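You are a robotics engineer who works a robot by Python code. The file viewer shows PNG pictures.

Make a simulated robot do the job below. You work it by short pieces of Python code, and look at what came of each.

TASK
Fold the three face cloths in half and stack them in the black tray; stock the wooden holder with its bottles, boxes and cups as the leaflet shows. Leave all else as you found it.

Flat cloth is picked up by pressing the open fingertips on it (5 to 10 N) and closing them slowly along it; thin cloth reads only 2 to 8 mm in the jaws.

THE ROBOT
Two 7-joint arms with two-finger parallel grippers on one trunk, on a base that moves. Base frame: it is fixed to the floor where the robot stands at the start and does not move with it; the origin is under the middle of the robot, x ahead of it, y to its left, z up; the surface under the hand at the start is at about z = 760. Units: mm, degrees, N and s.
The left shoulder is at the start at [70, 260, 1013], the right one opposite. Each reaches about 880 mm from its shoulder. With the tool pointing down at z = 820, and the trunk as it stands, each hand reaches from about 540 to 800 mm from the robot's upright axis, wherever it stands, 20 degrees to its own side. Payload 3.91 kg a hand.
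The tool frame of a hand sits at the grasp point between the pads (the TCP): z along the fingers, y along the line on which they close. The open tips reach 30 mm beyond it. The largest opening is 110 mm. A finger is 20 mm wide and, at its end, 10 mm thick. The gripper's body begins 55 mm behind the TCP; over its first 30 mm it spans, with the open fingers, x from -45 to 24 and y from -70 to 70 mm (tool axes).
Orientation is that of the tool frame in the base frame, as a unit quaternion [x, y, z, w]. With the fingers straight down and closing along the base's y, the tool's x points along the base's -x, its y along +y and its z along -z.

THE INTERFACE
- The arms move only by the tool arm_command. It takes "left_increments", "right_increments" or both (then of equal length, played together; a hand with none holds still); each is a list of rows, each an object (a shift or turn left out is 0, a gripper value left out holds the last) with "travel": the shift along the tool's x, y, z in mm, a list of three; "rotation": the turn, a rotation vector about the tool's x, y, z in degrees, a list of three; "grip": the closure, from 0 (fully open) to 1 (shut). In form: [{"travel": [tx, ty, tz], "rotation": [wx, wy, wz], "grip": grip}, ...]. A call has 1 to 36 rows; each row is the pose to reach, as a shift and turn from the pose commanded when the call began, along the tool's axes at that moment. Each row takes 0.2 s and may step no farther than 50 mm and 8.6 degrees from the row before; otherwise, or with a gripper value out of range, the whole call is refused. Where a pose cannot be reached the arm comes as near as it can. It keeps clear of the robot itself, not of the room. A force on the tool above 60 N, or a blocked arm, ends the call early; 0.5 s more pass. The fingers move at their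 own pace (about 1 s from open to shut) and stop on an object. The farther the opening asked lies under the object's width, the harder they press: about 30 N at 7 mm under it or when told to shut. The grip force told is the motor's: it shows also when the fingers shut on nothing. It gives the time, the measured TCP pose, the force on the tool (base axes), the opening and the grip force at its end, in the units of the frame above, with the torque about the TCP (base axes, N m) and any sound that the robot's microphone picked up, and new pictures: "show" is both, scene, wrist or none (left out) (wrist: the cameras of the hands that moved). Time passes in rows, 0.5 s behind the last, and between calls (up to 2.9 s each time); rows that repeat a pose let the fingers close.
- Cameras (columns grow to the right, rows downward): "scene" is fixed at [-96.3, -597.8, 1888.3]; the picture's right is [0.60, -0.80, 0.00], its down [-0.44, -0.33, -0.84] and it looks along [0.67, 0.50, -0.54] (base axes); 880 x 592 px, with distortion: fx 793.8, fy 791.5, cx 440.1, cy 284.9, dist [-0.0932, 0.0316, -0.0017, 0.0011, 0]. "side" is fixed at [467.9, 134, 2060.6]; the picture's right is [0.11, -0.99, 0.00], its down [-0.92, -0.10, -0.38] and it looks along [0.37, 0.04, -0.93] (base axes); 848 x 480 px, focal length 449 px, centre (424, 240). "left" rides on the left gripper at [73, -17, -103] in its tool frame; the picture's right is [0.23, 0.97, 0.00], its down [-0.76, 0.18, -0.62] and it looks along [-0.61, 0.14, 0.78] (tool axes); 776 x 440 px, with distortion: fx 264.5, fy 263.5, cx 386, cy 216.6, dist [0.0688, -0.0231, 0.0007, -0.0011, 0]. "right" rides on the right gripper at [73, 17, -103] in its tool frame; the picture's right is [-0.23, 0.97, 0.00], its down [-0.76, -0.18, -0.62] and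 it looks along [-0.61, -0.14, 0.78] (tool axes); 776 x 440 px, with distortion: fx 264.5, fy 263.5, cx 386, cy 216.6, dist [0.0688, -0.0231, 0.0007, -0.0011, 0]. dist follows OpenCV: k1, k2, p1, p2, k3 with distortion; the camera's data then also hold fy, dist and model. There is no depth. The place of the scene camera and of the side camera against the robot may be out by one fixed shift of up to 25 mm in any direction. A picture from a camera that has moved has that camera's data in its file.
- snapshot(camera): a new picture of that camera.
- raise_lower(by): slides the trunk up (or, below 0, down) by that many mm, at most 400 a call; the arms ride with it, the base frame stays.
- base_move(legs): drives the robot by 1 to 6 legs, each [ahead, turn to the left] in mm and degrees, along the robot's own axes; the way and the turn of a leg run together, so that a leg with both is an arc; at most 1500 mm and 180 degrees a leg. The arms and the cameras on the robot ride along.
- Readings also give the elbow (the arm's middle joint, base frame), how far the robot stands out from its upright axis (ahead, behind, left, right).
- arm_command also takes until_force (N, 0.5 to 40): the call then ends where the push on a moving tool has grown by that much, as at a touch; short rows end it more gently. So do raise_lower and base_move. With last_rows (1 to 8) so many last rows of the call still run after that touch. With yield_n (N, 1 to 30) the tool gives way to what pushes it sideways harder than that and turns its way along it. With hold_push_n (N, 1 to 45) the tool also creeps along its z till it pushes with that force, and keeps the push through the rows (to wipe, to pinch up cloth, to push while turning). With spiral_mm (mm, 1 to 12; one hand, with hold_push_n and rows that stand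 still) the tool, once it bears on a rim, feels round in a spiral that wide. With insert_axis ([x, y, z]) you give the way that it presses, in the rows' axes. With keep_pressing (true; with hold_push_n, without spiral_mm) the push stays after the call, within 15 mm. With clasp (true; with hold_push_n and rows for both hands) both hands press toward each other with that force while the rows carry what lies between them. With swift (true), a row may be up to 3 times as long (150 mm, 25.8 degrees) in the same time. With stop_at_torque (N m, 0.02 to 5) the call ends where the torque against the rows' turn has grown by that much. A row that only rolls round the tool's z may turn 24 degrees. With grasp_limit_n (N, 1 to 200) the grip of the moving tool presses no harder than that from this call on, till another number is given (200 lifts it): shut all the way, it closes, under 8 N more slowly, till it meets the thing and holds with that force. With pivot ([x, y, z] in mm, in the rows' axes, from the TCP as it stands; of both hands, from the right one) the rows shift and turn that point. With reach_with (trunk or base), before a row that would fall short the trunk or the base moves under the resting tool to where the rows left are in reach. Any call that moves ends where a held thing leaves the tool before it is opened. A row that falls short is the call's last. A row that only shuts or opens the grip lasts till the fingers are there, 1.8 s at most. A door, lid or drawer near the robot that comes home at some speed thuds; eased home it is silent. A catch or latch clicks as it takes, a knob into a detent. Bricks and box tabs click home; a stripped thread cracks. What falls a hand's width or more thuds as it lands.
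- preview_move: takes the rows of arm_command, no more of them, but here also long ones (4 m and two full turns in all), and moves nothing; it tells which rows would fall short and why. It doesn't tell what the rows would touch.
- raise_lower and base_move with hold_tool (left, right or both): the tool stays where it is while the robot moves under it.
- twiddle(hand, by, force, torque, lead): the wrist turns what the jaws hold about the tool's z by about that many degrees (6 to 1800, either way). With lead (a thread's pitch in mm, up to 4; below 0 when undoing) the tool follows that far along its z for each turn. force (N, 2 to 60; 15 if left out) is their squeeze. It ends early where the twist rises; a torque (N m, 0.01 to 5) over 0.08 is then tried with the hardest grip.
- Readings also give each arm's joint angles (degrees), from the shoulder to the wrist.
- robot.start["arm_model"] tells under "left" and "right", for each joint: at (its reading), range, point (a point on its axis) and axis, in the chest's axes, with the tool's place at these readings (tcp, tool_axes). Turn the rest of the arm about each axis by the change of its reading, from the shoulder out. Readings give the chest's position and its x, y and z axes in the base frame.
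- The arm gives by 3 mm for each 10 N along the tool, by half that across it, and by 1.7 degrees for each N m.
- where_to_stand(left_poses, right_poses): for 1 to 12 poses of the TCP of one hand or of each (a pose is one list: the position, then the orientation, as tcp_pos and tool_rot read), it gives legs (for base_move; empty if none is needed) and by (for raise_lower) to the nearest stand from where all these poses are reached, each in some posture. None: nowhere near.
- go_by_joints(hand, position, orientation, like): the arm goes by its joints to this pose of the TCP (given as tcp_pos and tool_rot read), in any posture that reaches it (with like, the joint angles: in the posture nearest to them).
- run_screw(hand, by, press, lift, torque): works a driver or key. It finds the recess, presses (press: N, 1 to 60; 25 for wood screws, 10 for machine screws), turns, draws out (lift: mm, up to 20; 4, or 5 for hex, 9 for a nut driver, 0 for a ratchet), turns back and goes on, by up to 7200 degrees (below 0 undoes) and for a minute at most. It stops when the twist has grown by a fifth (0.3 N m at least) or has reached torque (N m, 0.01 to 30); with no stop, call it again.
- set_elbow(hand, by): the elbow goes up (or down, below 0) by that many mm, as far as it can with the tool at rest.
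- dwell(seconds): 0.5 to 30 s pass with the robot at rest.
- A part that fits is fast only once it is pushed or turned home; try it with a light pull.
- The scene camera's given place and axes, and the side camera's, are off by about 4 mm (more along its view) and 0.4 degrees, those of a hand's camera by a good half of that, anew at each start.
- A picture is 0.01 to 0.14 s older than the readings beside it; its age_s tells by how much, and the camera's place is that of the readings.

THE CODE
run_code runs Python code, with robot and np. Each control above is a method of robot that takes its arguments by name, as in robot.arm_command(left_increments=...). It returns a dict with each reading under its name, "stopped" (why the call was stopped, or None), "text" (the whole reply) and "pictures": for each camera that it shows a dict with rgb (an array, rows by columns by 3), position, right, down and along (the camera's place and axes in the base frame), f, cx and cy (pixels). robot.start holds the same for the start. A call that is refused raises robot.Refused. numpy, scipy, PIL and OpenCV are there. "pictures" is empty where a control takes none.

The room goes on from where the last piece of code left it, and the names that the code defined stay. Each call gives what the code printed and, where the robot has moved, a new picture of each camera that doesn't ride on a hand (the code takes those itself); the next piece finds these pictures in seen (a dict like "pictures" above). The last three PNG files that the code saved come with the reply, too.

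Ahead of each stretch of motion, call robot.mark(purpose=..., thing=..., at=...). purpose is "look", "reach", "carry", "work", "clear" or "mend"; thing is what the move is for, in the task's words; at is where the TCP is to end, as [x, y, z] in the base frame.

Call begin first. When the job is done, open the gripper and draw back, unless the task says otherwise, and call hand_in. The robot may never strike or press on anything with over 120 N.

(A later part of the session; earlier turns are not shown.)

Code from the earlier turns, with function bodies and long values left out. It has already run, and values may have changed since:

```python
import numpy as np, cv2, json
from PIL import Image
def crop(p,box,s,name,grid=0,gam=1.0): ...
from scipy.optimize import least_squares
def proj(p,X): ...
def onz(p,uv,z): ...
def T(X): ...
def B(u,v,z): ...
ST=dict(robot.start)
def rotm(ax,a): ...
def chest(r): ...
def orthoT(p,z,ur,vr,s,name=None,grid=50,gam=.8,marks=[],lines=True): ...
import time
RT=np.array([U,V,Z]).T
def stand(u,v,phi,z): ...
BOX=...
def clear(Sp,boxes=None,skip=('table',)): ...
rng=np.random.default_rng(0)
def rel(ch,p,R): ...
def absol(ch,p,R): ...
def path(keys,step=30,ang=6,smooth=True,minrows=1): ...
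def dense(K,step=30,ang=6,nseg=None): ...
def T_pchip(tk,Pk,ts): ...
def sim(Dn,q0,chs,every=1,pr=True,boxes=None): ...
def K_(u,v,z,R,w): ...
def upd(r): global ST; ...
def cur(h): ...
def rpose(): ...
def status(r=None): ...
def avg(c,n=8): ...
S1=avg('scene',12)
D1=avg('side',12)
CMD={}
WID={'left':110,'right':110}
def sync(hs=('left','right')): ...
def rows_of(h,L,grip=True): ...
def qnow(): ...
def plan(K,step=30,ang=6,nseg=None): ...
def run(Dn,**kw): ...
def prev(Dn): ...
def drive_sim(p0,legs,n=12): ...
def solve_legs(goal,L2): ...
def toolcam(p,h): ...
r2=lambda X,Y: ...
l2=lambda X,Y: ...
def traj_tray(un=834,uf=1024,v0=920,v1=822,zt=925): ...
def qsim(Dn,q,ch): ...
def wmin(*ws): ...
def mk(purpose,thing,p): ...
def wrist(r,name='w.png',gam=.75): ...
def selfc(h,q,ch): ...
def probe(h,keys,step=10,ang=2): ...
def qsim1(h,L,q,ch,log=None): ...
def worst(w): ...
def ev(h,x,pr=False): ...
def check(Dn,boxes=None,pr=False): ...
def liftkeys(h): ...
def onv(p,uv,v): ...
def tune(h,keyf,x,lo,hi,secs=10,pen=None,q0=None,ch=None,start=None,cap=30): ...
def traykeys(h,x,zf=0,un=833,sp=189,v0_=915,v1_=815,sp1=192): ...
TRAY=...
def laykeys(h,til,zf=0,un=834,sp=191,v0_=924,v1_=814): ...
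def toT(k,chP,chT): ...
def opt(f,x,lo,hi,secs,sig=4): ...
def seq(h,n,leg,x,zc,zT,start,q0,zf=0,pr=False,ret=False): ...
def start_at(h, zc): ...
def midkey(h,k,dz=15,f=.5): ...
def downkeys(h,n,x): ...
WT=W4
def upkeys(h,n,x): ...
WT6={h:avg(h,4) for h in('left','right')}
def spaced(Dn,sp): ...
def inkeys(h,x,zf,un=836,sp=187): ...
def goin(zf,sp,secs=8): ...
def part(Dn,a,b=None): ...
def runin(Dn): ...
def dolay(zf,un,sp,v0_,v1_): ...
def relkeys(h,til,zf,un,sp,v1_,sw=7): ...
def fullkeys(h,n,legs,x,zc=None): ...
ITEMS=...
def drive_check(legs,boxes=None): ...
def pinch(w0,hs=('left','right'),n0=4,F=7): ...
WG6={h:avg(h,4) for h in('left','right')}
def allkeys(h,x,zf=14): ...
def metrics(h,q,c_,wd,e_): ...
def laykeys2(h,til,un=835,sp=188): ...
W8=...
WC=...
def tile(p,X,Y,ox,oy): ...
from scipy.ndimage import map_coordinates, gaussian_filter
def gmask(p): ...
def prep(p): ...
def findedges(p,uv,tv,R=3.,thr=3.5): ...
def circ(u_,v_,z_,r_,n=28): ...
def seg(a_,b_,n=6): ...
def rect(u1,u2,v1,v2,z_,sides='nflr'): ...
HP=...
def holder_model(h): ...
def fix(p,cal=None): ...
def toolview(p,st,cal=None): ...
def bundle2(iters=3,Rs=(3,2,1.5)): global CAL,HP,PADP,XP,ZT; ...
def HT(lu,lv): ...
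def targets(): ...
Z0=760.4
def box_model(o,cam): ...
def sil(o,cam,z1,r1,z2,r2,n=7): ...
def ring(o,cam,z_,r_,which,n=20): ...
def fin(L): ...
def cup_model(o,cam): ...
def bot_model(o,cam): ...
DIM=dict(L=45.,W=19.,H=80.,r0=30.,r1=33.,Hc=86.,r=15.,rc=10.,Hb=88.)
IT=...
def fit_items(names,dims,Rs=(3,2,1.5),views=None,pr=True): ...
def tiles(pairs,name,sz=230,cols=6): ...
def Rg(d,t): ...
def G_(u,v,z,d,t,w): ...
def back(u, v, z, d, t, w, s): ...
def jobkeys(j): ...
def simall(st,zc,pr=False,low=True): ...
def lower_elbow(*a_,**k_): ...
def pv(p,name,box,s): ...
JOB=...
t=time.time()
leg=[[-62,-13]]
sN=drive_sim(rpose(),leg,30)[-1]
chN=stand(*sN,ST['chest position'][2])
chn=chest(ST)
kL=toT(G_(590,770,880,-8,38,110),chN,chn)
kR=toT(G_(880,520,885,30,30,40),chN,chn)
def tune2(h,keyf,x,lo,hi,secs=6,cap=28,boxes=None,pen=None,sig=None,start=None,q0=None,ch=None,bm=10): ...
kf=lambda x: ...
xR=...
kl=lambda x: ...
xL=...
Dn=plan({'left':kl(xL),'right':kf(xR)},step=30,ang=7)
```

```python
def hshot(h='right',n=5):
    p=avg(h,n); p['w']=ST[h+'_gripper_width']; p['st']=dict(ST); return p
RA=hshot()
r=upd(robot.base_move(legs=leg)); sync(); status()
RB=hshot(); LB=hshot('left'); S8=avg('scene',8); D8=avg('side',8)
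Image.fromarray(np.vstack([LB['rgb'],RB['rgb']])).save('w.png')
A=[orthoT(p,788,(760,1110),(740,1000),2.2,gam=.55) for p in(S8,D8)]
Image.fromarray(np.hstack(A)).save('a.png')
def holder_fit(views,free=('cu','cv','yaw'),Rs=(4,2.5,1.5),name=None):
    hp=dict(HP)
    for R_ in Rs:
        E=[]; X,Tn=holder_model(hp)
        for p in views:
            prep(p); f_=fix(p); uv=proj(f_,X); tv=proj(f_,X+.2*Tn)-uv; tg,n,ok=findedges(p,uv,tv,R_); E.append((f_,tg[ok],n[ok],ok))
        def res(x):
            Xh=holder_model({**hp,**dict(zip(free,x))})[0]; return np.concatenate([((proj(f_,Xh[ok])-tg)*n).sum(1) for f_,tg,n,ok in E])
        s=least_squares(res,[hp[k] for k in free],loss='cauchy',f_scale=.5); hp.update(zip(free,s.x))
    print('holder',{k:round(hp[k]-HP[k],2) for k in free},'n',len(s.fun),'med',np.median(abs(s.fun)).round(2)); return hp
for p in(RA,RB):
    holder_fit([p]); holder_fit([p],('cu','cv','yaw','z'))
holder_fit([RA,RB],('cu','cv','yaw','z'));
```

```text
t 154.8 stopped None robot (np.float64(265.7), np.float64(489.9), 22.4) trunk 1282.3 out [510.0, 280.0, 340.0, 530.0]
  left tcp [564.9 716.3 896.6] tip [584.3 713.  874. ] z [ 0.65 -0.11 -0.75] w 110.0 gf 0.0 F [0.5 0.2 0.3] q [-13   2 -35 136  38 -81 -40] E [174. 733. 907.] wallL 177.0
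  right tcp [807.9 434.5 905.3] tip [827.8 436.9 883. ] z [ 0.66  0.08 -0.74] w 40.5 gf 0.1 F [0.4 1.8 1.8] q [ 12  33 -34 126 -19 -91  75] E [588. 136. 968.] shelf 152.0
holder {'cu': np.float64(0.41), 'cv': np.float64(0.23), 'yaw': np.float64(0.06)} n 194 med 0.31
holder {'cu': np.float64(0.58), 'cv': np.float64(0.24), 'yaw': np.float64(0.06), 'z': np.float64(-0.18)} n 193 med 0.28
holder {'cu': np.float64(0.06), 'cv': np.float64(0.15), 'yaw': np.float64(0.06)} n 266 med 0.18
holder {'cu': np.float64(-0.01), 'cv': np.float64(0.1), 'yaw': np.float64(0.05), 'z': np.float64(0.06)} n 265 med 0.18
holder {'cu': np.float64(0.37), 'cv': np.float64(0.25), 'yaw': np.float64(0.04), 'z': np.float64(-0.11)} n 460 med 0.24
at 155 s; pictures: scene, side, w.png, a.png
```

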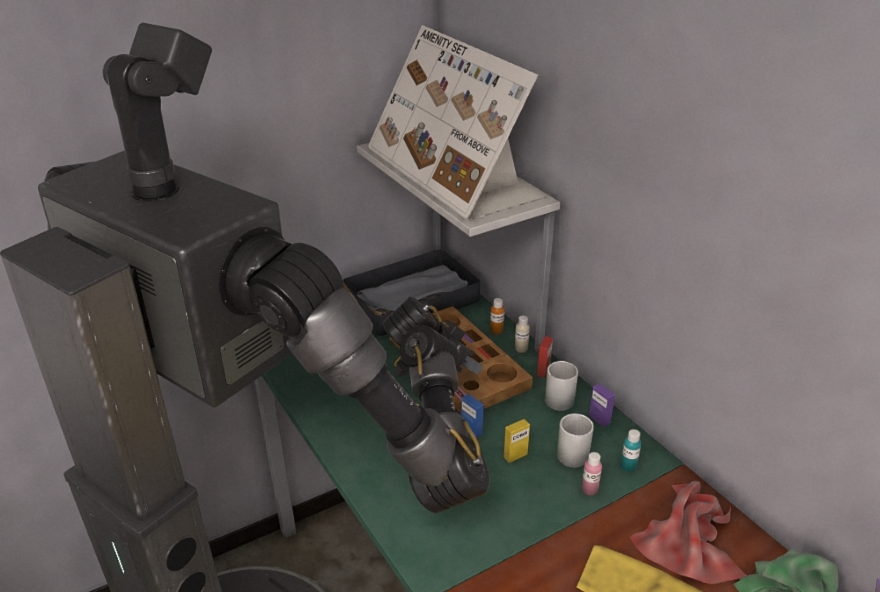

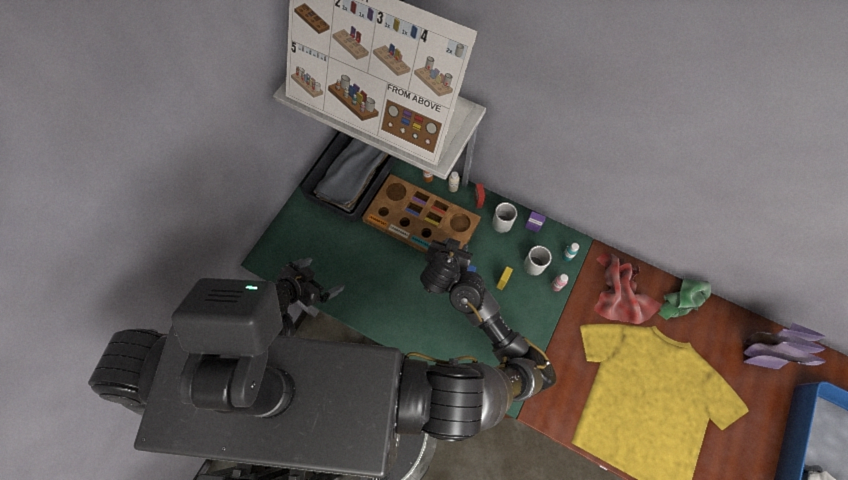

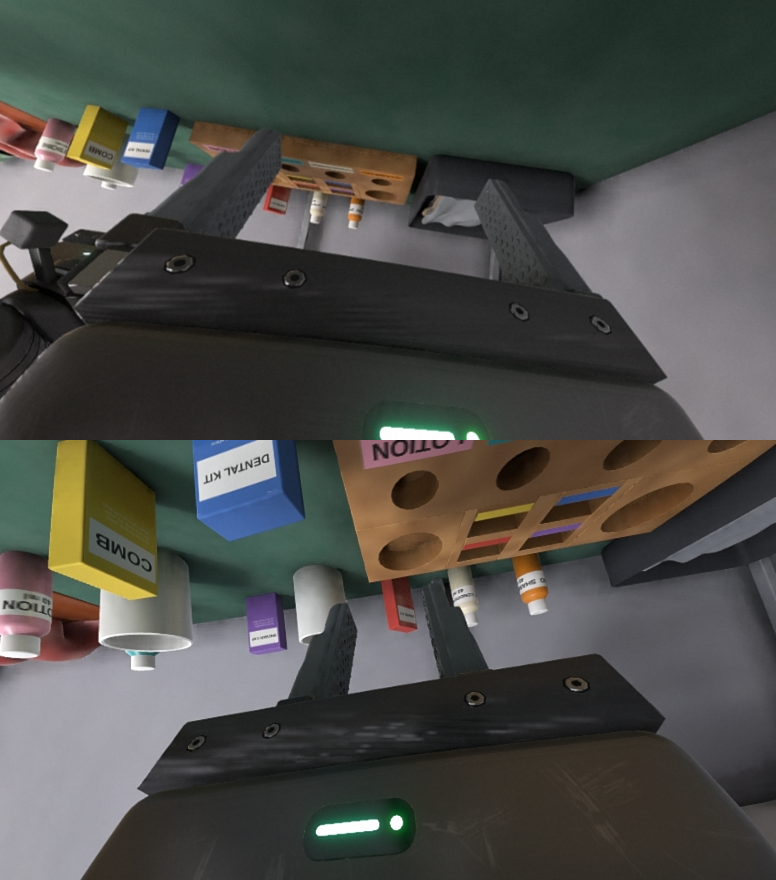

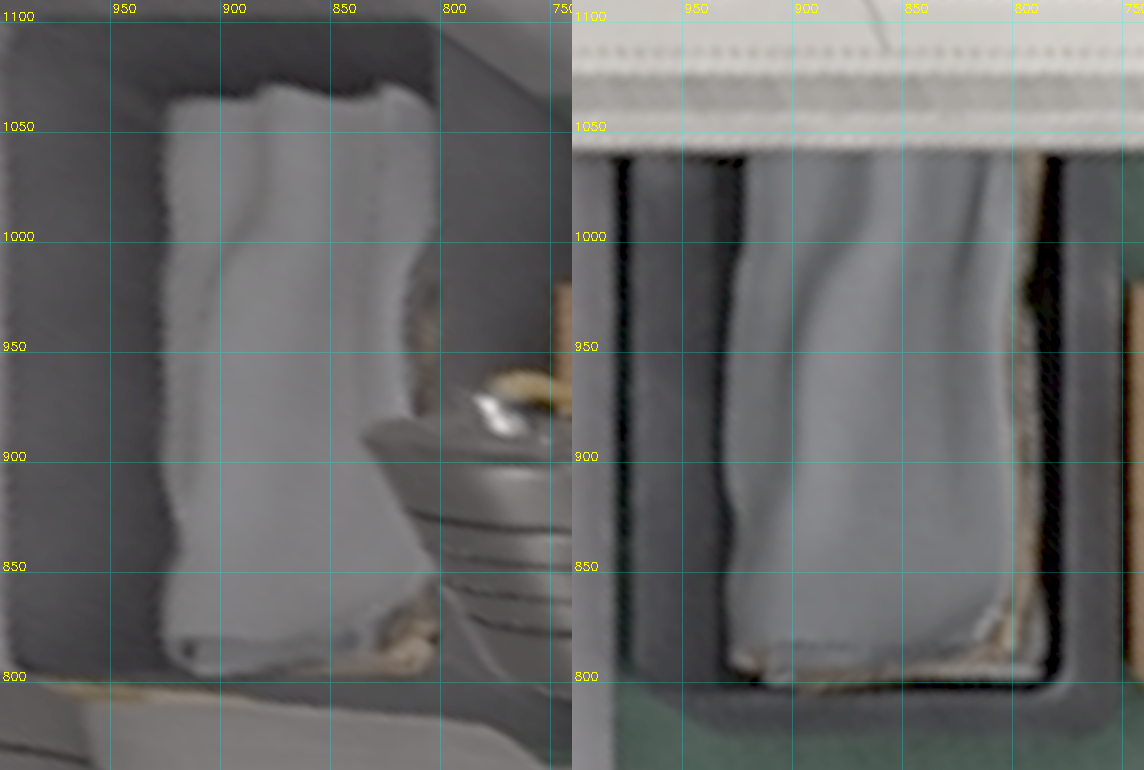

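```python
HP.update(cu=HP['cu']+.2,cv=HP['cv']+.2,yaw=HP['yaw']+.04); TG=targets()
IV={'blue':[S1,WT6['right'],WT['right'],RB],'yellow':[S1,D1,WT6['right'],RB],'purple':[S1,D1,WT6['right'],RB],'red':[S1,D1,RA,RB],
    'cup1':[S1,D1,WT6['right'],RA],'cup2':[S1,D1,RB],'orange':[S1,WC['right'],W8['right'],RA,RB],'white':[S1,D1,RA,RB],'teal':[S1,D1,WG6['right']],'pink':[S1,D1,WG6['right'],RB]}
DIM.update(L=45,W=19,H=80)
fit_items(['blue','yellow','purple','red'],['L','W','H'],Rs=(2.5,1.8,1.2)); fit_items(['cup1','cup2'],['r0','r1','Hc'],Rs=(2.5,1.8,1.2)); fit_items(['orange','white','teal','pink'],['r','rc','Hb'],Rs=(2.5,1.8,1.2))
tiles([(n,p) for n in('blue','yellow','purple','red') for p in IV[n]],'a.png',300,4)
```

```text
blue {'u': 795.5, 'v': 381.0, 'yaw': 99.0} [(40, 0.3), (47, 0.4), (32, 1.1), (28, 0.9)]
yellow {'u': 828.8, 'v': 276.6, 'yaw': -0.2} [(45, 0.6), (37, 0.6), (48, 0.7), (40, 0.9)]
purple {'u': 1036.8, 'v': 268.5, 'yaw': 93.6} [(41, 0.4), (41, 0.8), (51, 0.9), (51, 1.0)]
red {'u': 1037.7, 'v': 457.5, 'yaw': 37.4} [(47, 0.7), (49, 0.6), (46, 0.4), (43, 0.6)]
{'L': 43.2, 'W': 18.9, 'H': 78.3}
cup1 {'u': 1002.9, 'v': 357.4} [(39, 0.4), (40, 0.5), (35, 1.3), (34, 1.0)]
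cup2 {'u': 921.9, 'v': 215.1} [(40, 0.3), (39, 0.8), (32, 0.7)]
{'r0': 30.1, 'r1': 31.9, 'Hc': 84.0}
orange {'u': 1035.0, 'v': 637.7} [(36, 0.8), (36, 0.6), (34, 0.9), (30, 0.8), (30, 0.9)]
white {'u': 1043.6, 'v': 549.6} [(36, 0.5), (36, 0.7), (23, 0.7), (13, 0.9)]
teal {'u': 996.4, 'v': 137.8} [(36, 0.5), (36, 0.4), (33, 0.9)]
pink {'u': 894.0, 'v': 131.5} [(37, 0.6), (35, 0.7), (35, 0.6), (18, 1.6)]
{'r': 15.5, 'rc': 10.4, 'Hb': 85.9}
at 155 s; pictures: a.png
```

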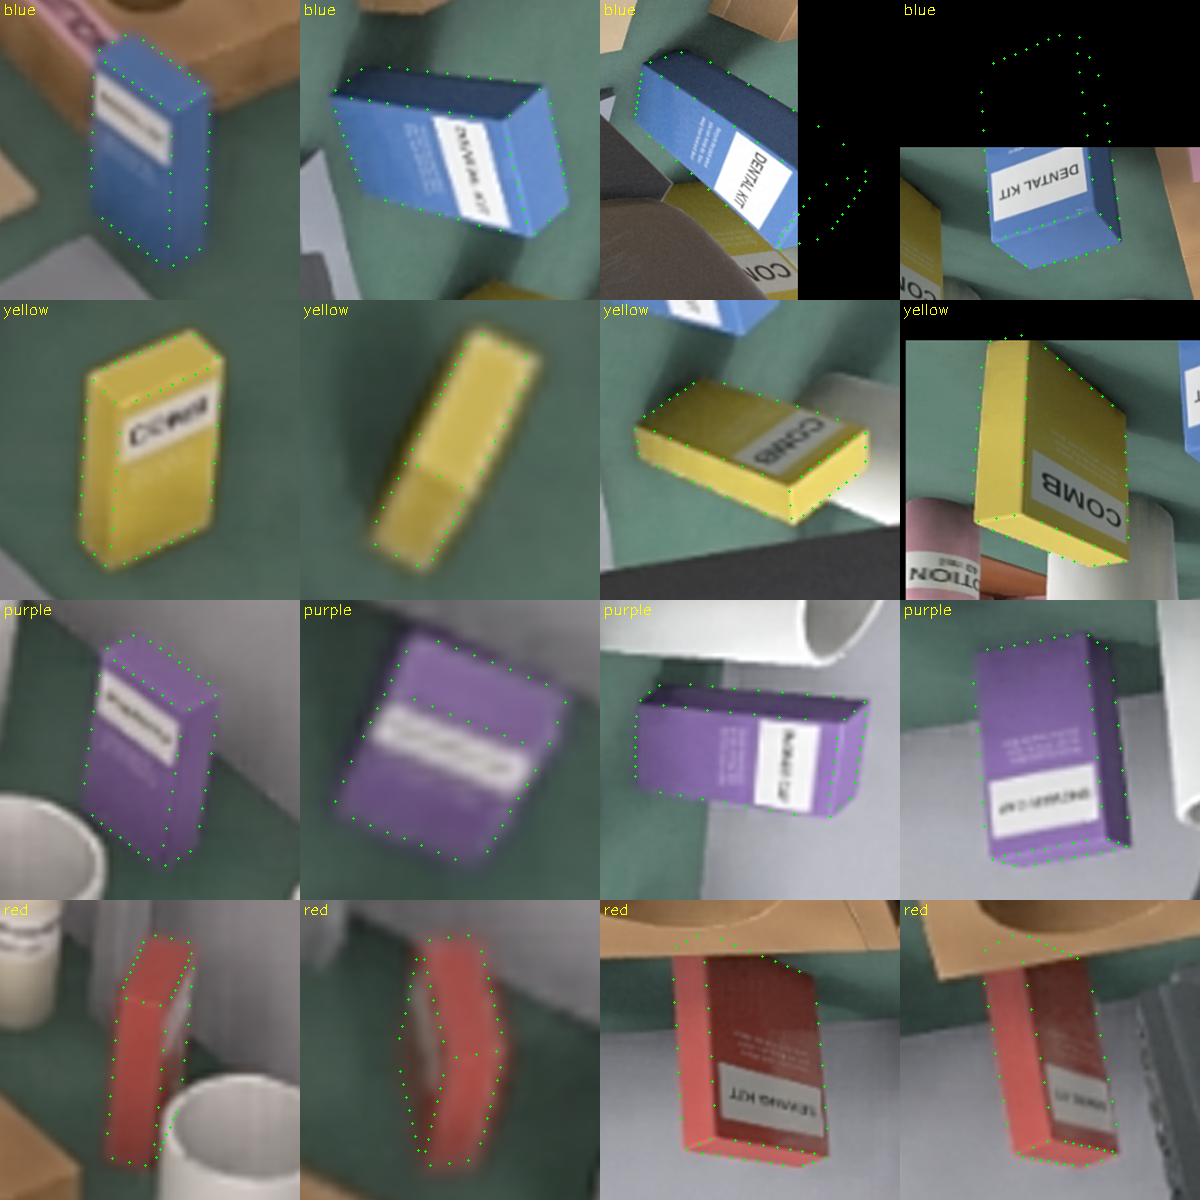

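```python
def obst(skip=()):
    o={k:TRAY[k] for k in('rimN','rimR','holder')}
    for n,it in IT.items():
        if n in skip or n=='post': continue
        z0=it.get('z',Z0)
        if it['m'] is box_model:
            a_=np.radians(it['yaw']); eu=abs(np.cos(a_))*22.3+abs(np.sin(a_))*9.5; ev=abs(np.sin(a_))*22.3+abs(np.cos(a_))*9.5; H=79
        elif it['m'] is cup_model: eu=ev=32.5; H=84.5
        else: eu=ev=15.3; H=86.5
        o[n]=([it['u']-eu,it['v']-ev,z0],[it['u']+eu,it['v']+ev,z0+H])
    return o
def go(keys,skip=(),step=30,ang=7,nseg=None,force=False,**kw):
    Dn=plan({'right':keys},step,ang,nseg)
    if check(Dn,obst(skip)) or force: return run(Dn,**kw)
    print('NOT RUN'); return None
o=IT['red']; pre=back(o['u'],o['v'],830,o['yaw'],30,40,48)
kf=lambda x:[G_(*x,40),pre]
x=tune2('right',kf,[920,430,885,20,35],[860,380,870,0,25],[970,480,905,45,45],boxes=obst(['red']),pen=lambda x,q:.1*abs(q[4]+5),secs=4)
r=go(kf(x),['red'])
def look(n,extra=(),name='a.png'):
    p=hshot(); old=dict(IT[n]); fit_items([n],[],Rs=(2.5,1.8,1.2),views={n:[p]+list(extra)}); print('  moved',{k:round(IT[n][k]-old[k],1) for k in('u','v','yaw') if k in old})
    a_=np.ascontiguousarray(cv2.resize((255*(p['rgb']/255.)**.8).astype(np.uint8),None,fx=1.8,fy=1.8,interpolation=cv2.INTER_CUBIC))
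    f_=fix(p); X,Tn,use=IT[n]['m']({**DIM,**IT[n]},f_['position'])
    for x in proj(f_,X)[use]: cv2.circle(a_,tuple(((x+.5)*1.8).astype(int).tolist()),1,(0,255,0),-1)
    Image.fromarray(a_[:620]).save(name); return p
if r: PR=look('red',[RA,RB])
```

```text
right [898. 423. 900.  18.  35.] {'cam': 28, 'body': 28} [ 33.  -3.  27.  79. -20. -84. -20.]
sim right 8 rows [ 33  -3  27  79 -22 -84 -19] {'cam': 28, 'body': 28, 'cup1': 31.0}
arms 201
preview: every row is in reach
t 156.9 stopped None robot (np.float64(265.7), np.float64(489.9), 22.4) trunk 1282.3 out [700.0, 280.0, 340.0, 410.0]
  left tcp [564.4 715.9 896.7] tip [583.8 712.6 874.1] z [ 0.65 -0.11 -0.75] w 110.0 gf 0.0 F [0.3 0.1 0.3] q [-13   2 -35 136  39 -81 -40] E [174. 733. 907.] wallL 178.0
  right tcp [1012.9  438.3  885.2] tip [1024.7  447.5  859.2] z [ 0.4   0.31 -0.87] w 40.5 gf 0.0 F [0.4 1.2 0.4] q [ 33  -3  28  79 -23 -84 -17] E [640. 369. 980.] wallB 42.0
  >> ["right joints allow a turn about the tool's z of: [350.0, -300.0]"]
red {'u': 1036.7, 'v': 457.9, 'yaw': 37.5} [(37, 0.4), (43, 0.5), (44, 1.1)]
{}
  moved {'u': -1.0, 'v': 0.4, 'yaw': 0.0}
at 157 s; pictures: scene, side, a.png
```

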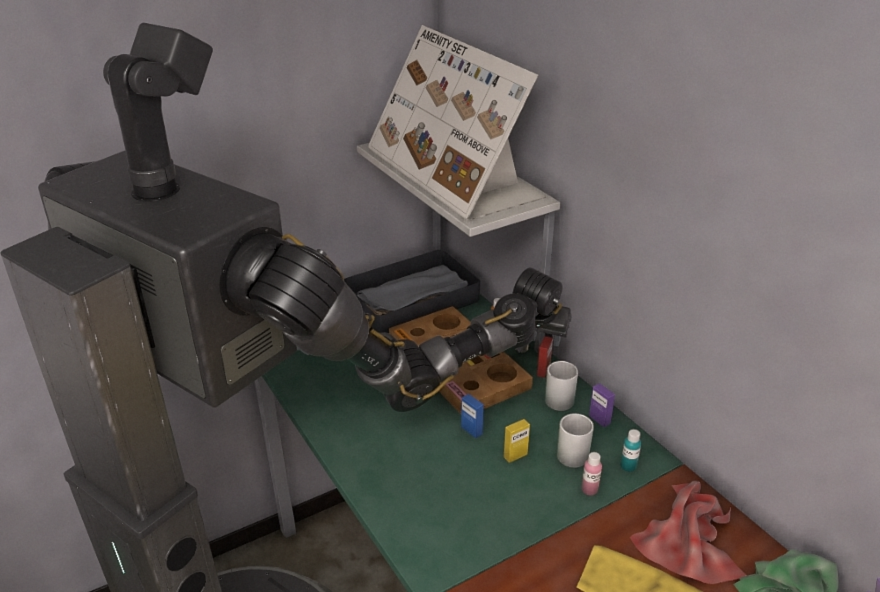

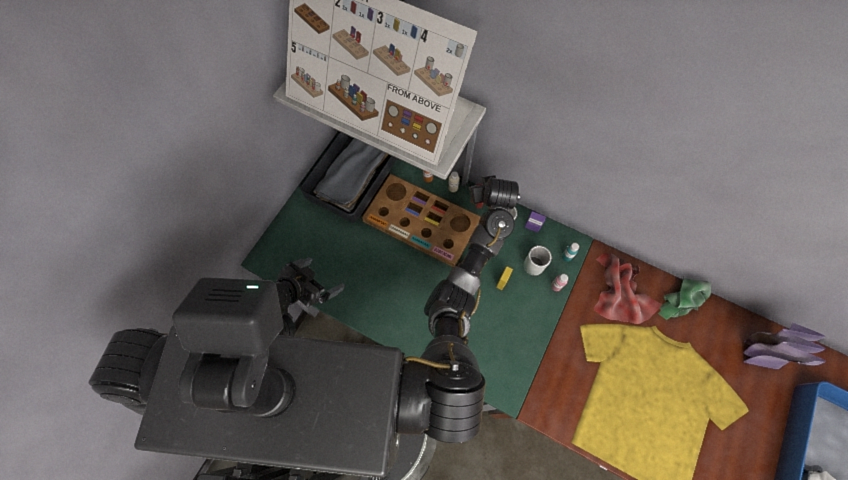

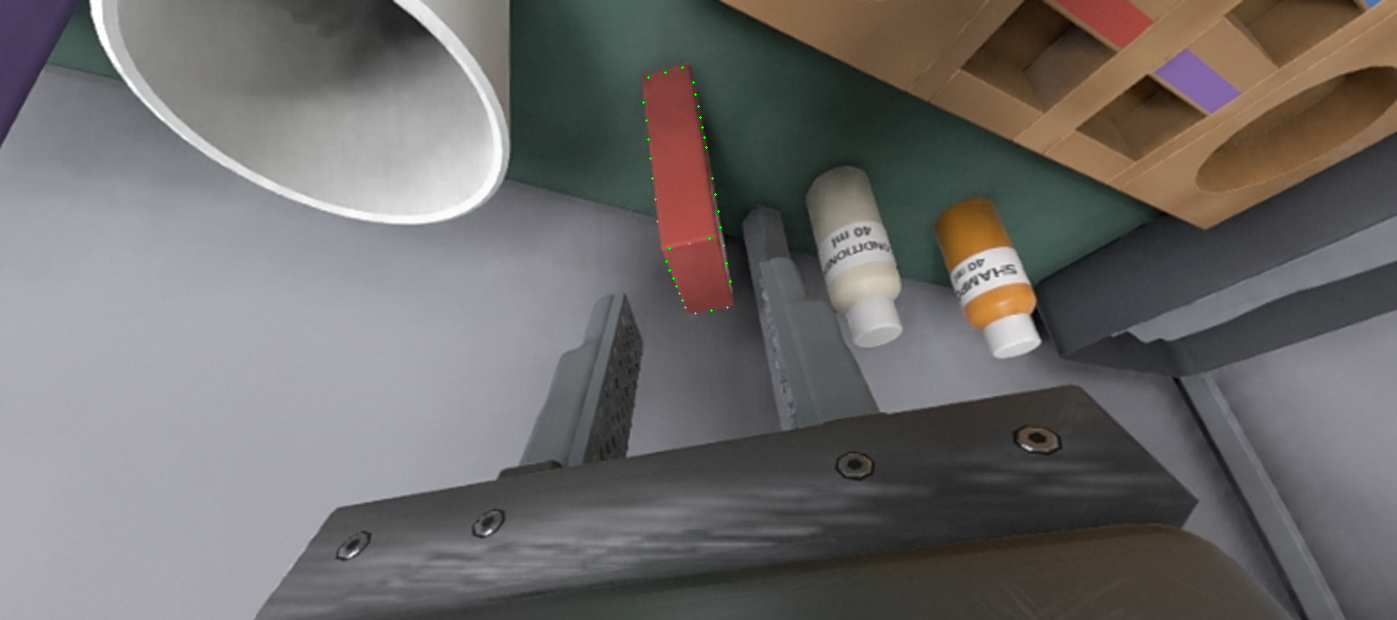

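```python
def prep(p):
    if '_g2' not in p: p['_g']=[gaussian_filter(p['rgb'][...,i].astype(float),.5) for i in range(3)]; p['_g2']=1
    p['_m']=gmask(p)
IV2={'red':[PR,RA,RB],'blue':[WT6['right'],WT['right'],RB],'yellow':[WT6['right'],RB]}
fit_items(['red','blue','yellow'],['L','W','H'],Rs=(2.5,1.8,1.2),views=IV2)
fit_items(['red'],['L','W','H'],Rs=(2.5,1.8,1.2),views=IV2)
f_=fix(PR)
print('bottom near edge',T(onz(f_,(644/1.8-.5,75/1.8-.5),Z0)),T(onz(f_,(689/1.8-.5,65/1.8-.5),Z0)))
holder_fit([PR]); holder_fit([RA,RB,PR],('cu','cv','yaw','z','sl','sw','rb','rc'))
tiles([('red',p) for p in IV2['red']],'a.png',450,3)
```

```text
red {'u': 1036.6, 'v': 457.9, 'yaw': 38.0} [(37, 0.5), (43, 0.3), (43, 0.8)]
blue {'u': 795.1, 'v': 381.3, 'yaw': 99.2} [(49, 0.5), (29, 1.2), (28, 0.9)]
yellow {'u': 828.9, 'v': 277.2, 'yaw': 0.5} [(49, 1.1), (47, 0.5)]
{'L': 43.0, 'W': 18.3, 'H': 78.7}
red {'u': 1036.6, 'v': 457.9, 'yaw': 37.7} [(37, 0.4), (43, 0.3), (43, 0.7)]
{'L': 42.9, 'W': 18.6, 'H': 78.7}
bottom near edge [1023.3  437.6  760.4] [1013.7  451.8  760.4]
holder {'cu': np.float64(-0.33), 'cv': np.float64(0.59), 'yaw': np.float64(0.34)} n 72 med 0.34
holder {'cu': np.float64(-0.37), 'cv': np.float64(-0.12), 'yaw': np.float64(0.04), 'z': np.float64(0.27), 'sl': np.float64(-0.3), 'sw': np.float64(0.25), 'rb': np.float64(0.22), 'rc': np.float64(0.07)} n 535 med 0.28
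at 157 s; pictures: a.png
```

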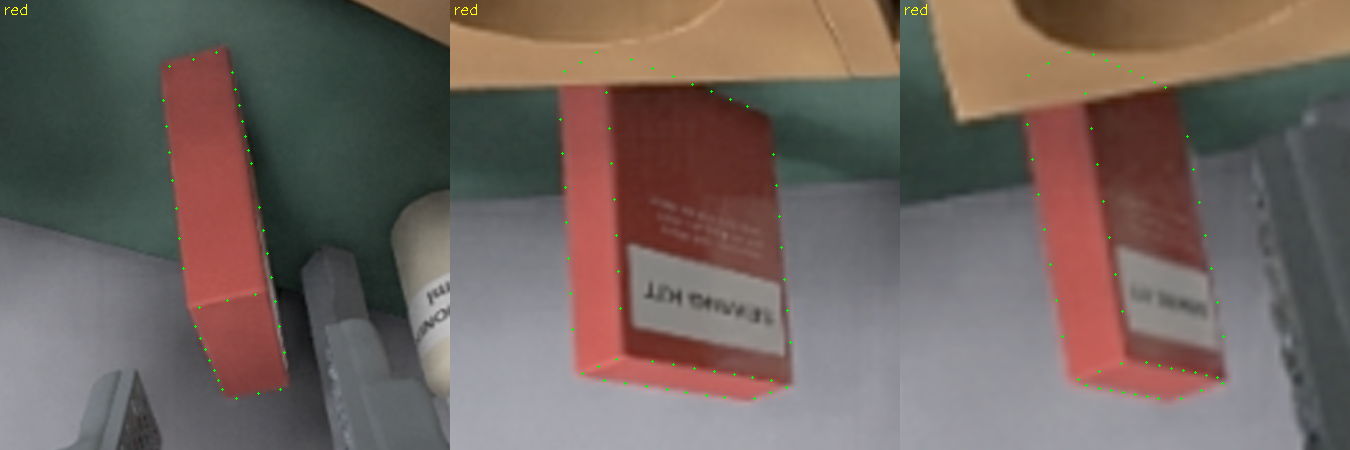

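```python
DIM.update(L=43.6,W=18.3,H=78.8); IT['red'].update(u=1036.3,v=458.0,yaw=37.7)
def grasp(n,gz,d,t_,w,F=15,win=None):
    o=IT[n]; k=G_(o['u'],o['v'],gz,d,t_,win or w)
    Dn=plan({'right':[k]},step=14,ang=4); Dn['right']+=[(k[0],k[1],0)]*2
    if not check(Dn,obst([n])): print('NOT RUN'); return None
    r=run(Dn,grasp_limit_n=F)
    global HELD
    p,R=CMD['right']; HELD=dict(n=n,gz=gz,d=d,t=t_,F0=np.array(r['right_contact_force']))
    return r
r=grasp('red',824,37.7,30,40,win=34)
if r: PG=look('red')
```

```text
sim right 6 rows [ 34   1  22  66 -19 -73 -17] {'wallB': 26, 'body': 37, 'cup1': 27.0}
arms 229
preview: every row is in reach
t 159.5 stopped None robot (np.float64(265.7), np.float64(489.9), 22.4) trunk 1282.3 out [720.0, 280.0, 340.0, 400.0]
  left tcp [564.5 716.  896.7] tip [583.9 712.7 874.1] z [ 0.65 -0.11 -0.75] w 110.0 gf 0.0 F [0.3 0.2 0.3] q [-13   2 -35 136  39 -81 -40] E [174. 733. 907.] wallL 178.0
  right tcp [1030.   453.4  837.6] tip [1041.9  462.5  811.6] z [ 0.4   0.3  -0.87] w 18.4 gf 13.3 F [0.2 1.3 0.8] q [ 34   0  22  67 -19 -73 -17] E [650. 353. 984.] wallB 31.0
  >> ["right joints allow a turn about the tool's z of: [350.0, -300.0]"]
red {'u': 1035.0, 'v': 458.0, 'yaw': 38.7} [(26, 0.6)]
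{}
  moved {'u': -1.3, 'v': 0.0, 'yaw': 1.0}
at 160 s; pictures: scene, side, a.png
```

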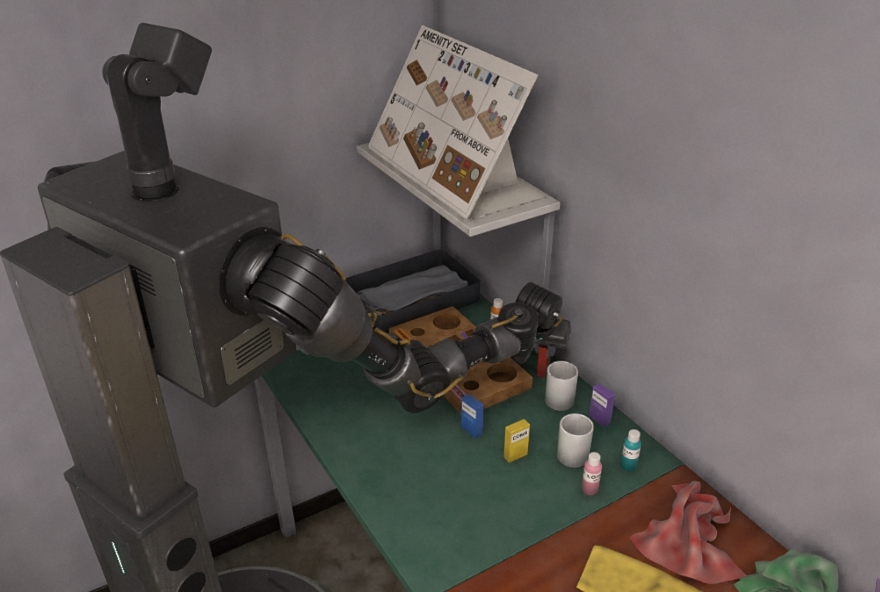

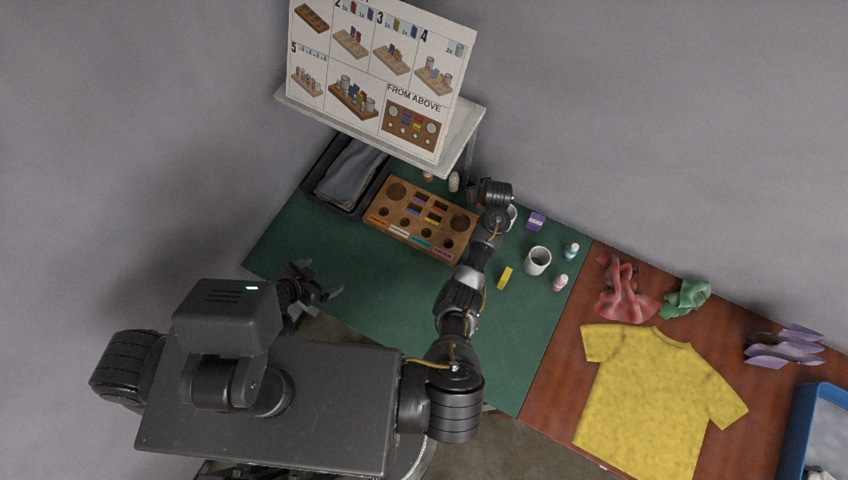

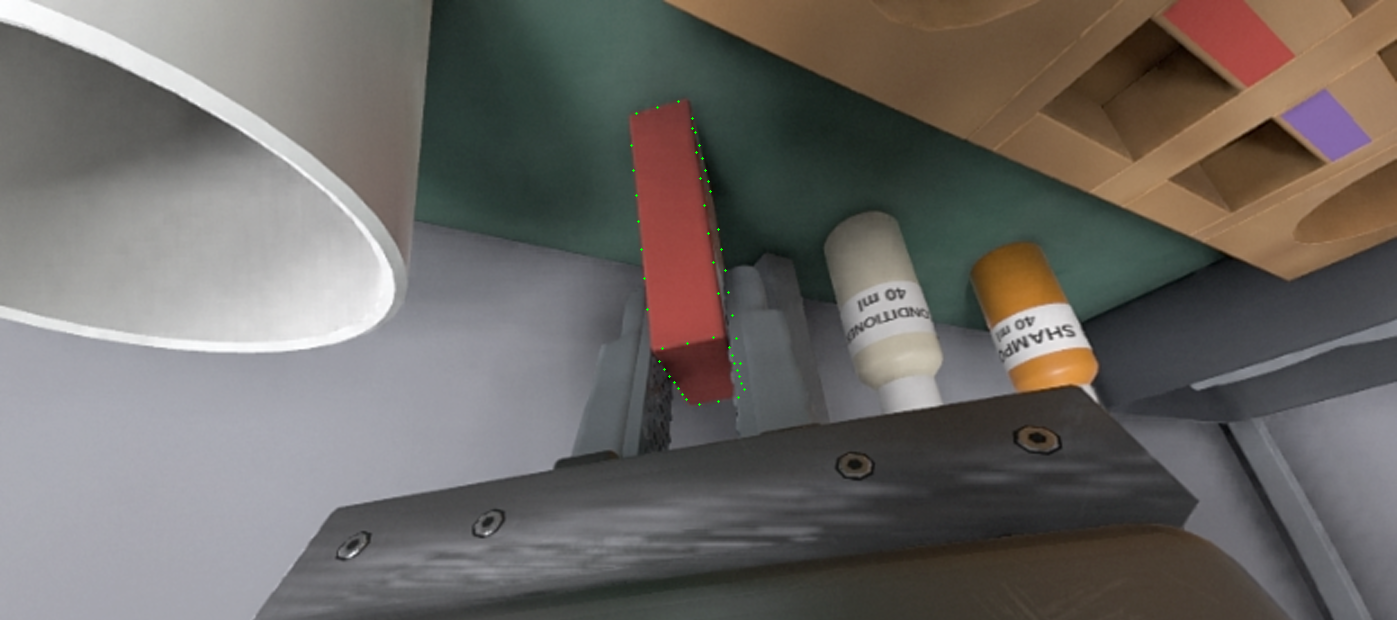

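```python
def attach(n,yaw_from_tool=None):
    o=IT[n]; p,R=cur('right'); Rb=RT@rotm([0,0,1],np.radians(o.get('yaw',0) if yaw_from_tool is None else yaw_from_tool))
    HELD.update(pb=R.T@(B(o['u'],o['v'],Z0)-p),Rb=R.T@Rb,y0=o.get('yaw',0) if yaw_from_tool is None else yaw_from_tool); print('bottom in tool',HELD['pb'].round(1))
def H_(u,v,zb,yaw,lean=0):
    # tool pose that puts the held thing's bottom centre here, turned to this yaw; lean: extra forward lean of the hand about its closing line
    R=RT@rotm([0,0,1],np.radians(yaw))@HELD['Rb'].T
    if lean: R=R@rotm([0,1,0],np.radians(-lean))
    return (B(u,v,zb)-R@HELD['pb'],R,0)
def inhand(name='a.png',fit=True):
    p=hshot(); n=HELD['n']; tc,R=cur('right'); pb=T(tc+R@HELD['pb']); Q=RT.T@R@HELD['Rb']
    hp=holder_fit([p]) if fit else HP
    print('bottom',pb,'yaw',round(np.degrees(np.arctan2(Q[1,0],Q[0,0])),1),'up',Q[:,2].round(3))
    IT[n].update(u=pb[0],v=pb[1],z=pb[2])
    if 'yaw' in IT[n]: IT[n]['yaw']=float(np.degrees(np.arctan2(Q[1,0],Q[0,0])))
    old=dict(IT[n]); fit_items([n],[],Rs=(1.8,1.2),views={n:[p]},pr=False); print('  seen minus model',{k:round(IT[n][k]-old[k],1) for k in('u','v','yaw') if k in old})
    f_=fix(p); box=(230,0,560,240); s=4; a_=crop(p,box,s,name,gam=.75); X,Tn,use=IT[n]['m']({**DIM,**old},f_['position'])
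    for X_,col in((X[use],(0,255,0)),(holder_model(HP)[0],(0,255,255))):
        for x in proj(f_,X_): cv2.circle(a_,tuple(((x-box[:2]+.5)*s).astype(int).tolist()),2,col,-1)
    Image.fromarray(a_).save(name); return p
attach('red',38.0)
tu,tv=TG['red']; o=IT['red']; YH=HP['yaw']
kf=lambda x:[H_(o['u'],o['v'],785,38),H_(o['u']-10,o['v']+8,803,43),H_(x[0],x[1],804,x[2]),H_(tu,tv,802,90+YH),H_(tu,tv,795.5,90+YH)]
mk('carry','red box',H_(tu,tv,765,90)[0])
r=go(kf([985,505,70]),['red'],step=22,ang=6.5)
if r: PH=inhand()
```

```text
bottom in tool [32.6  0.6 70.3]
sim right 13 rows [ 44 -10  45  62 -50 -98 -47] {'wallB': 32, 'cam': 36, 'body': 34, 'white': 38.0}
arms 202
preview: every row is in reach
t 162.5 stopped None robot (np.float64(265.7), np.float64(489.9), 22.4) trunk 1282.3 out [700.0, 280.0, 340.0, 380.0]
  left tcp [564.5 716.  896.8] tip [583.9 712.7 874.2] z [ 0.65 -0.11 -0.75] w 110.0 gf 0.0 F [0.3 0.1 0.4] q [-13   2 -35 136  39 -81 -40] E [174. 733. 907.] wallL 178.0
  right tcp [954.3 541.3 873.6] tip [954.5 556.3 847.6] z [ 0.01  0.5  -0.87] w 18.4 gf 12.9 F [ 0.6  0.8 -0.8] q [ 44 -11  45  62 -50 -98 -48] E [ 664.  428. 1025.] post 49.0
  >> ["right joints allow a turn about the tool's z of: [340.0, -160.0]"]
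holder {'cu': np.float64(-1.33), 'cv': np.float64(0.61), 'yaw': np.float64(-0.0)} n 195 med 0.41
bottom [954.  548.2 796.4] yaw 90.2 up [-0.004 -0.001  1.   ]
  seen minus model {'u': np.float64(0.1), 'v': np.float64(0.3), 'yaw': -0.3}
at 163 s; pictures: scene, side, a.png
```

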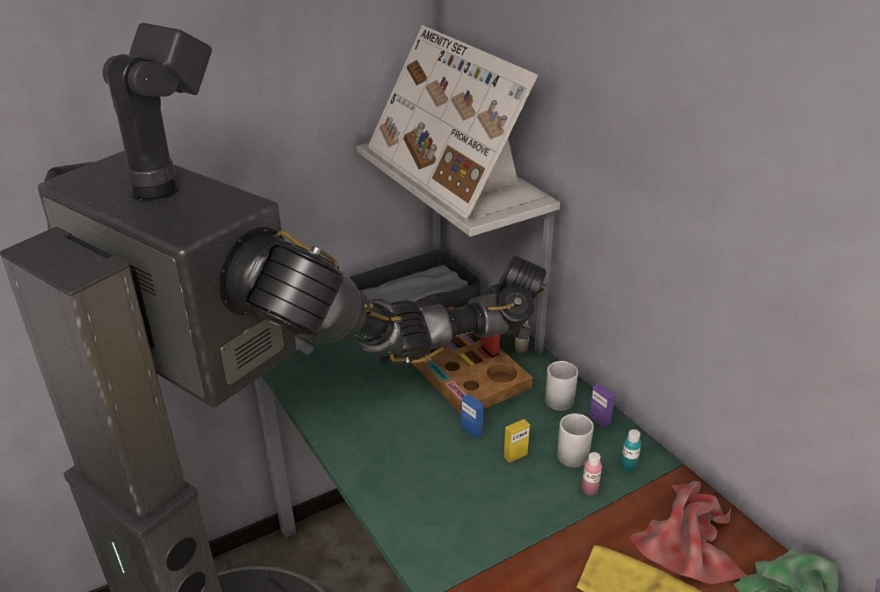

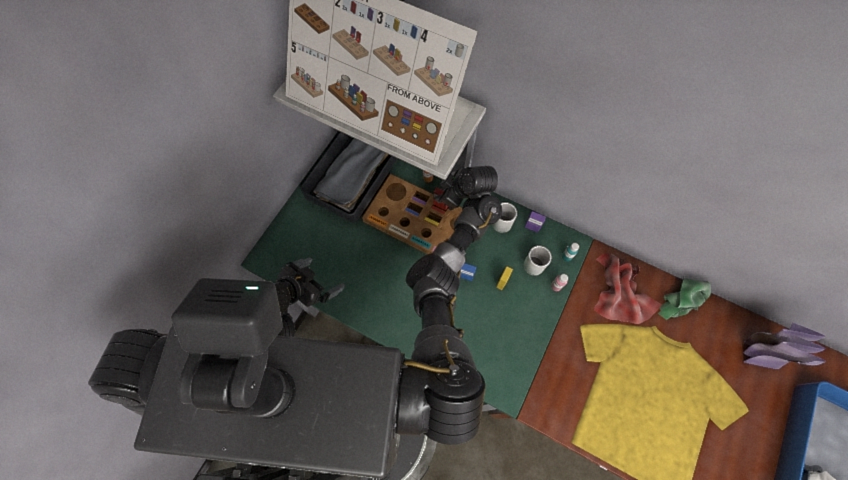

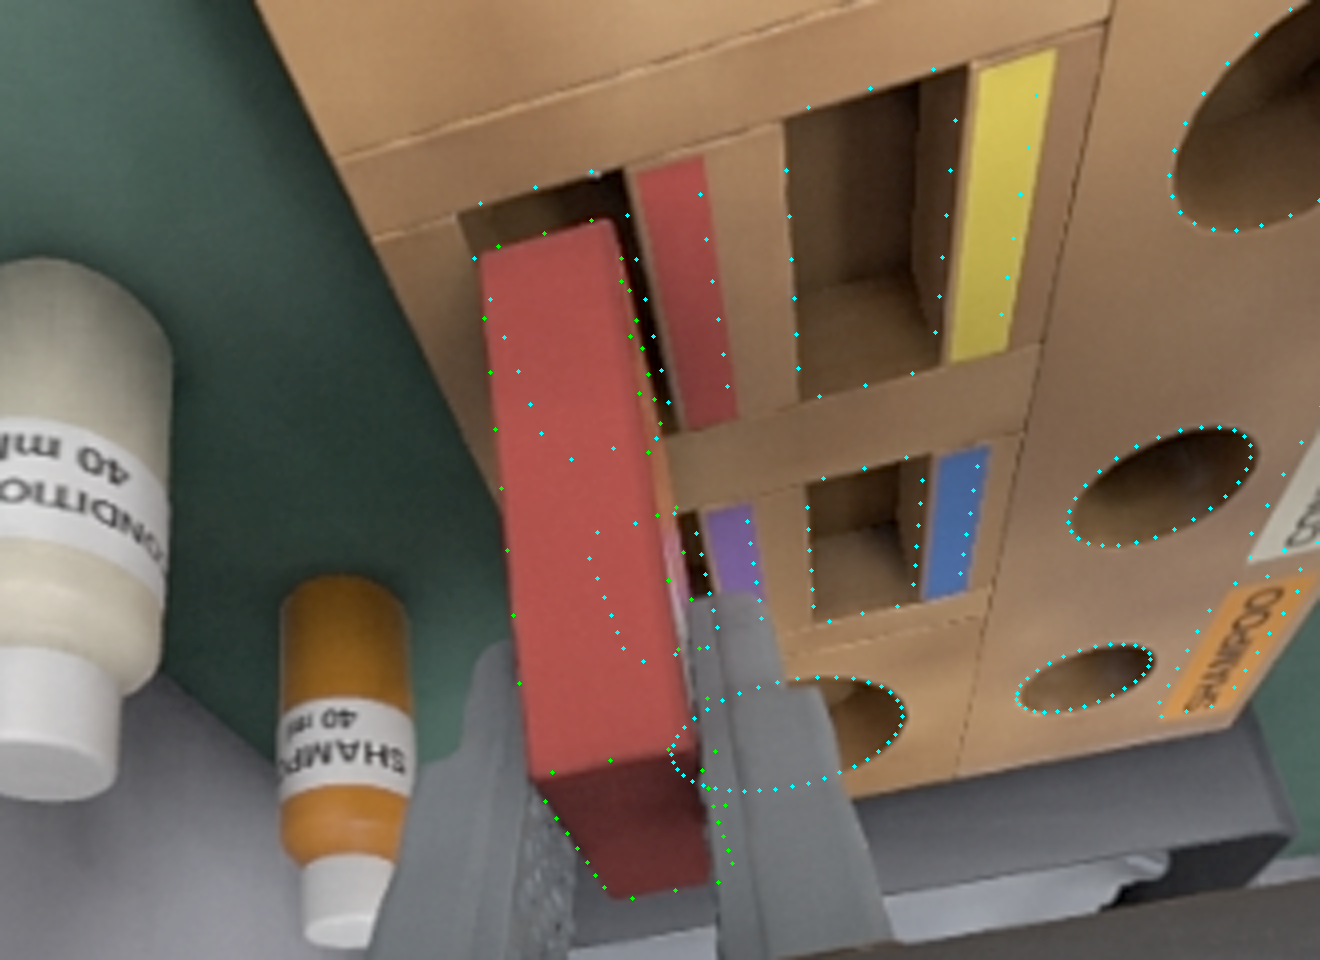

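```python
print(JOB)
print(IT)
print(TG)
status()
```

```text
[('red', 'red', 37.7, 90, 30, 825, 40, [(990, 500, 868, 70)]), ('purple', 'purple', 2, 0, 30, 825, 70, [(960, 292, 868, 0), (897, 370, 868, 0), (905, 600, 868, 0)]), ('yellow', 'yellow', 0, 90, 30, 825, 40, [(880, 340, 868, 15), (900, 460, 868, 65)]), ('blue', 'blue', 10, 0, 30, 825, 70, [(825, 440, 868, 5), (862, 600, 868, 0)]), ('cup2', 'cupL', 0, 0, 30, 826, 90, [(875, 330, 868, 0), (850, 480, 868, 5), (858, 680, 868, 5)]), ('cup1', 'cupR', 0, 0, 30, 826, 90, [(985, 385, 868, 0)]), ('orange', 'orange', 10, 15, 28, 812, 50, [(1025, 640, 908, 12, 50), (880, 680, 908, 15, 50)]), ('white', 'white', -12, 10, 28, 812, 46, [(1030, 555, 908, 0, 50), (880, 610, 908, 10, 50)]), ('teal', 'teal', 0, 10, 30, 812, 50, [(945, 240, 856, 0), (845, 430, 856, 10)]), ('pink', 'pink', 0, 10, 30, 812, 50, [(865, 300, 856, 5)])]
{'blue': {'m': <function box_model at 0x7fe6a10f5940>, 'u': 795.1201891894852, 'v': 381.26689910122525, 'yaw': 99.16872695097425}, 'yellow': {'m': <function box_model at 0x7fe6a10f5940>, 'u': 828.8595849811308, 'v': 277.18199379615737, 'yaw': 0.541847510496828}, 'purple': {'m': <function box_model at 0x7fe6a10f5940>, 'u': 1036.786764942058, 'v': 268.46083278039634, 'yaw': 93.58994425402626}, 'red': {'m': <function box_model at 0x7fe6a10f5940>, 'u': 954.0771126283507, 'v': 548.548837308964, 'yaw': 89.90338080554183, 'z': np.float64(796.4)}, 'cup1': {'m': <function cup_model at 0x7fe6a10f5800>, 'u': 1002.8777950486492, 'v': 357.37018479611663}, 'cup2': {'m': <function cup_model at 0x7fe6a10f5800>, 'u': 921.9281701023252, 'v': 215.1112717900898}, 'orange': {'m': <function bot_model at 0x7fe6a10f6340>, 'u': 1034.9923387553144, 'v': 637.7085177134176}, 'white': {'m': <function bot_model at 0x7fe6a10f6340>, 'u':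 1043.561705874055, 'v': 549.5608571629419}, 'teal': {'m': <function bot_model at 0x7fe6a10f6340>, 'u': 996.4117574623265, 'v': 137.84724489344612}, 'pink': {'m': <function bot_model at 0x7fe6a10f6340>, 'u': 894.0384359890937, 'v': 131.49186130777468}, 'post': {'m': <function box_model at 0x7fe6a10f5940>, 'u': 1072.0, 'v': 520.0, 'yaw': 0.0, 'L': 20.0, 'W': 20.0, 'H': 372.0}}
{'orange': array([851.96028022, 695.23519161]), 'white': array([852.16677365, 620.09099547]), 'teal': array([852.37326708, 544.94679933]), 'pink': array([852.5797605 , 469.80260319]), 'cupL': array([930.96376987, 695.54494158]), 'cupR': array([931.58375935, 469.92705186]), 'purple': array([953.90431995, 617.00886447]), 'red': array([954.09233786, 548.58802147]), 'blue': array([910.05965265, 616.88838097]), 'yellow': array([910.24767056, 548.46753797])}
t 162.5 stopped None robot (np.float64(265.7), np.float64(489.9), 22.4) trunk 1282.3 out [700.0, 280.0, 340.0, 380.0]
  left tcp [564.5 716.  896.8] tip [583.9 712.7 874.2] z [ 0.65 -0.11 -0.75] w 110.0 gf 0.0 F [0.3 0.1 0.4] q [-13   2 -35 136  39 -81 -40] E [174. 733. 907.] wallL 178.0
  right tcp [954.3 541.3 873.6] tip [954.5 556.3 847.6] z [ 0.01  0.5  -0.87] w 18.4 gf 12.9 F [ 0.6  0.8 -0.8] q [ 44 -11  45  62 -50 -98 -48] E [ 664.  428. 1025.] post 49.0
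  >> ["right joints allow a turn about the tool's z of: [340.0, -160.0]"]
at 163 s; pictures: none, as the robot has not moved
```

```python
p=inhand()
print(HELD)
```

```text
holder {'cu': np.float64(-1.33), 'cv': np.float64(0.62), 'yaw': np.float64(0.0)} n 195 med 0.42
bottom [954.  548.2 796.4] yaw 90.2 up [-0.004 -0.001  1.   ]
  seen minus model {'u': np.float64(0.1), 'v': np.float64(0.3), 'yaw': -0.3}
{'n': 'red', 'gz': 824, 'd': 37.7, 't': 30, 'F0': array([0.7, 1.1, 0.8]), 'pb': array([32.61777644,  0.63292789, 70.30332184]), 'Rb': array([[-8.66451972e-01,  7.30232289e-03, -4.99207027e-01],
       [ 8.76974135e-03,  9.99961369e-01, -5.93979805e-04],
       [ 4.99183404e-01, -4.89257148e-03, -8.66482540e-01]]), 'y0': 38.0}
at 163 s; pictures: a.png
```

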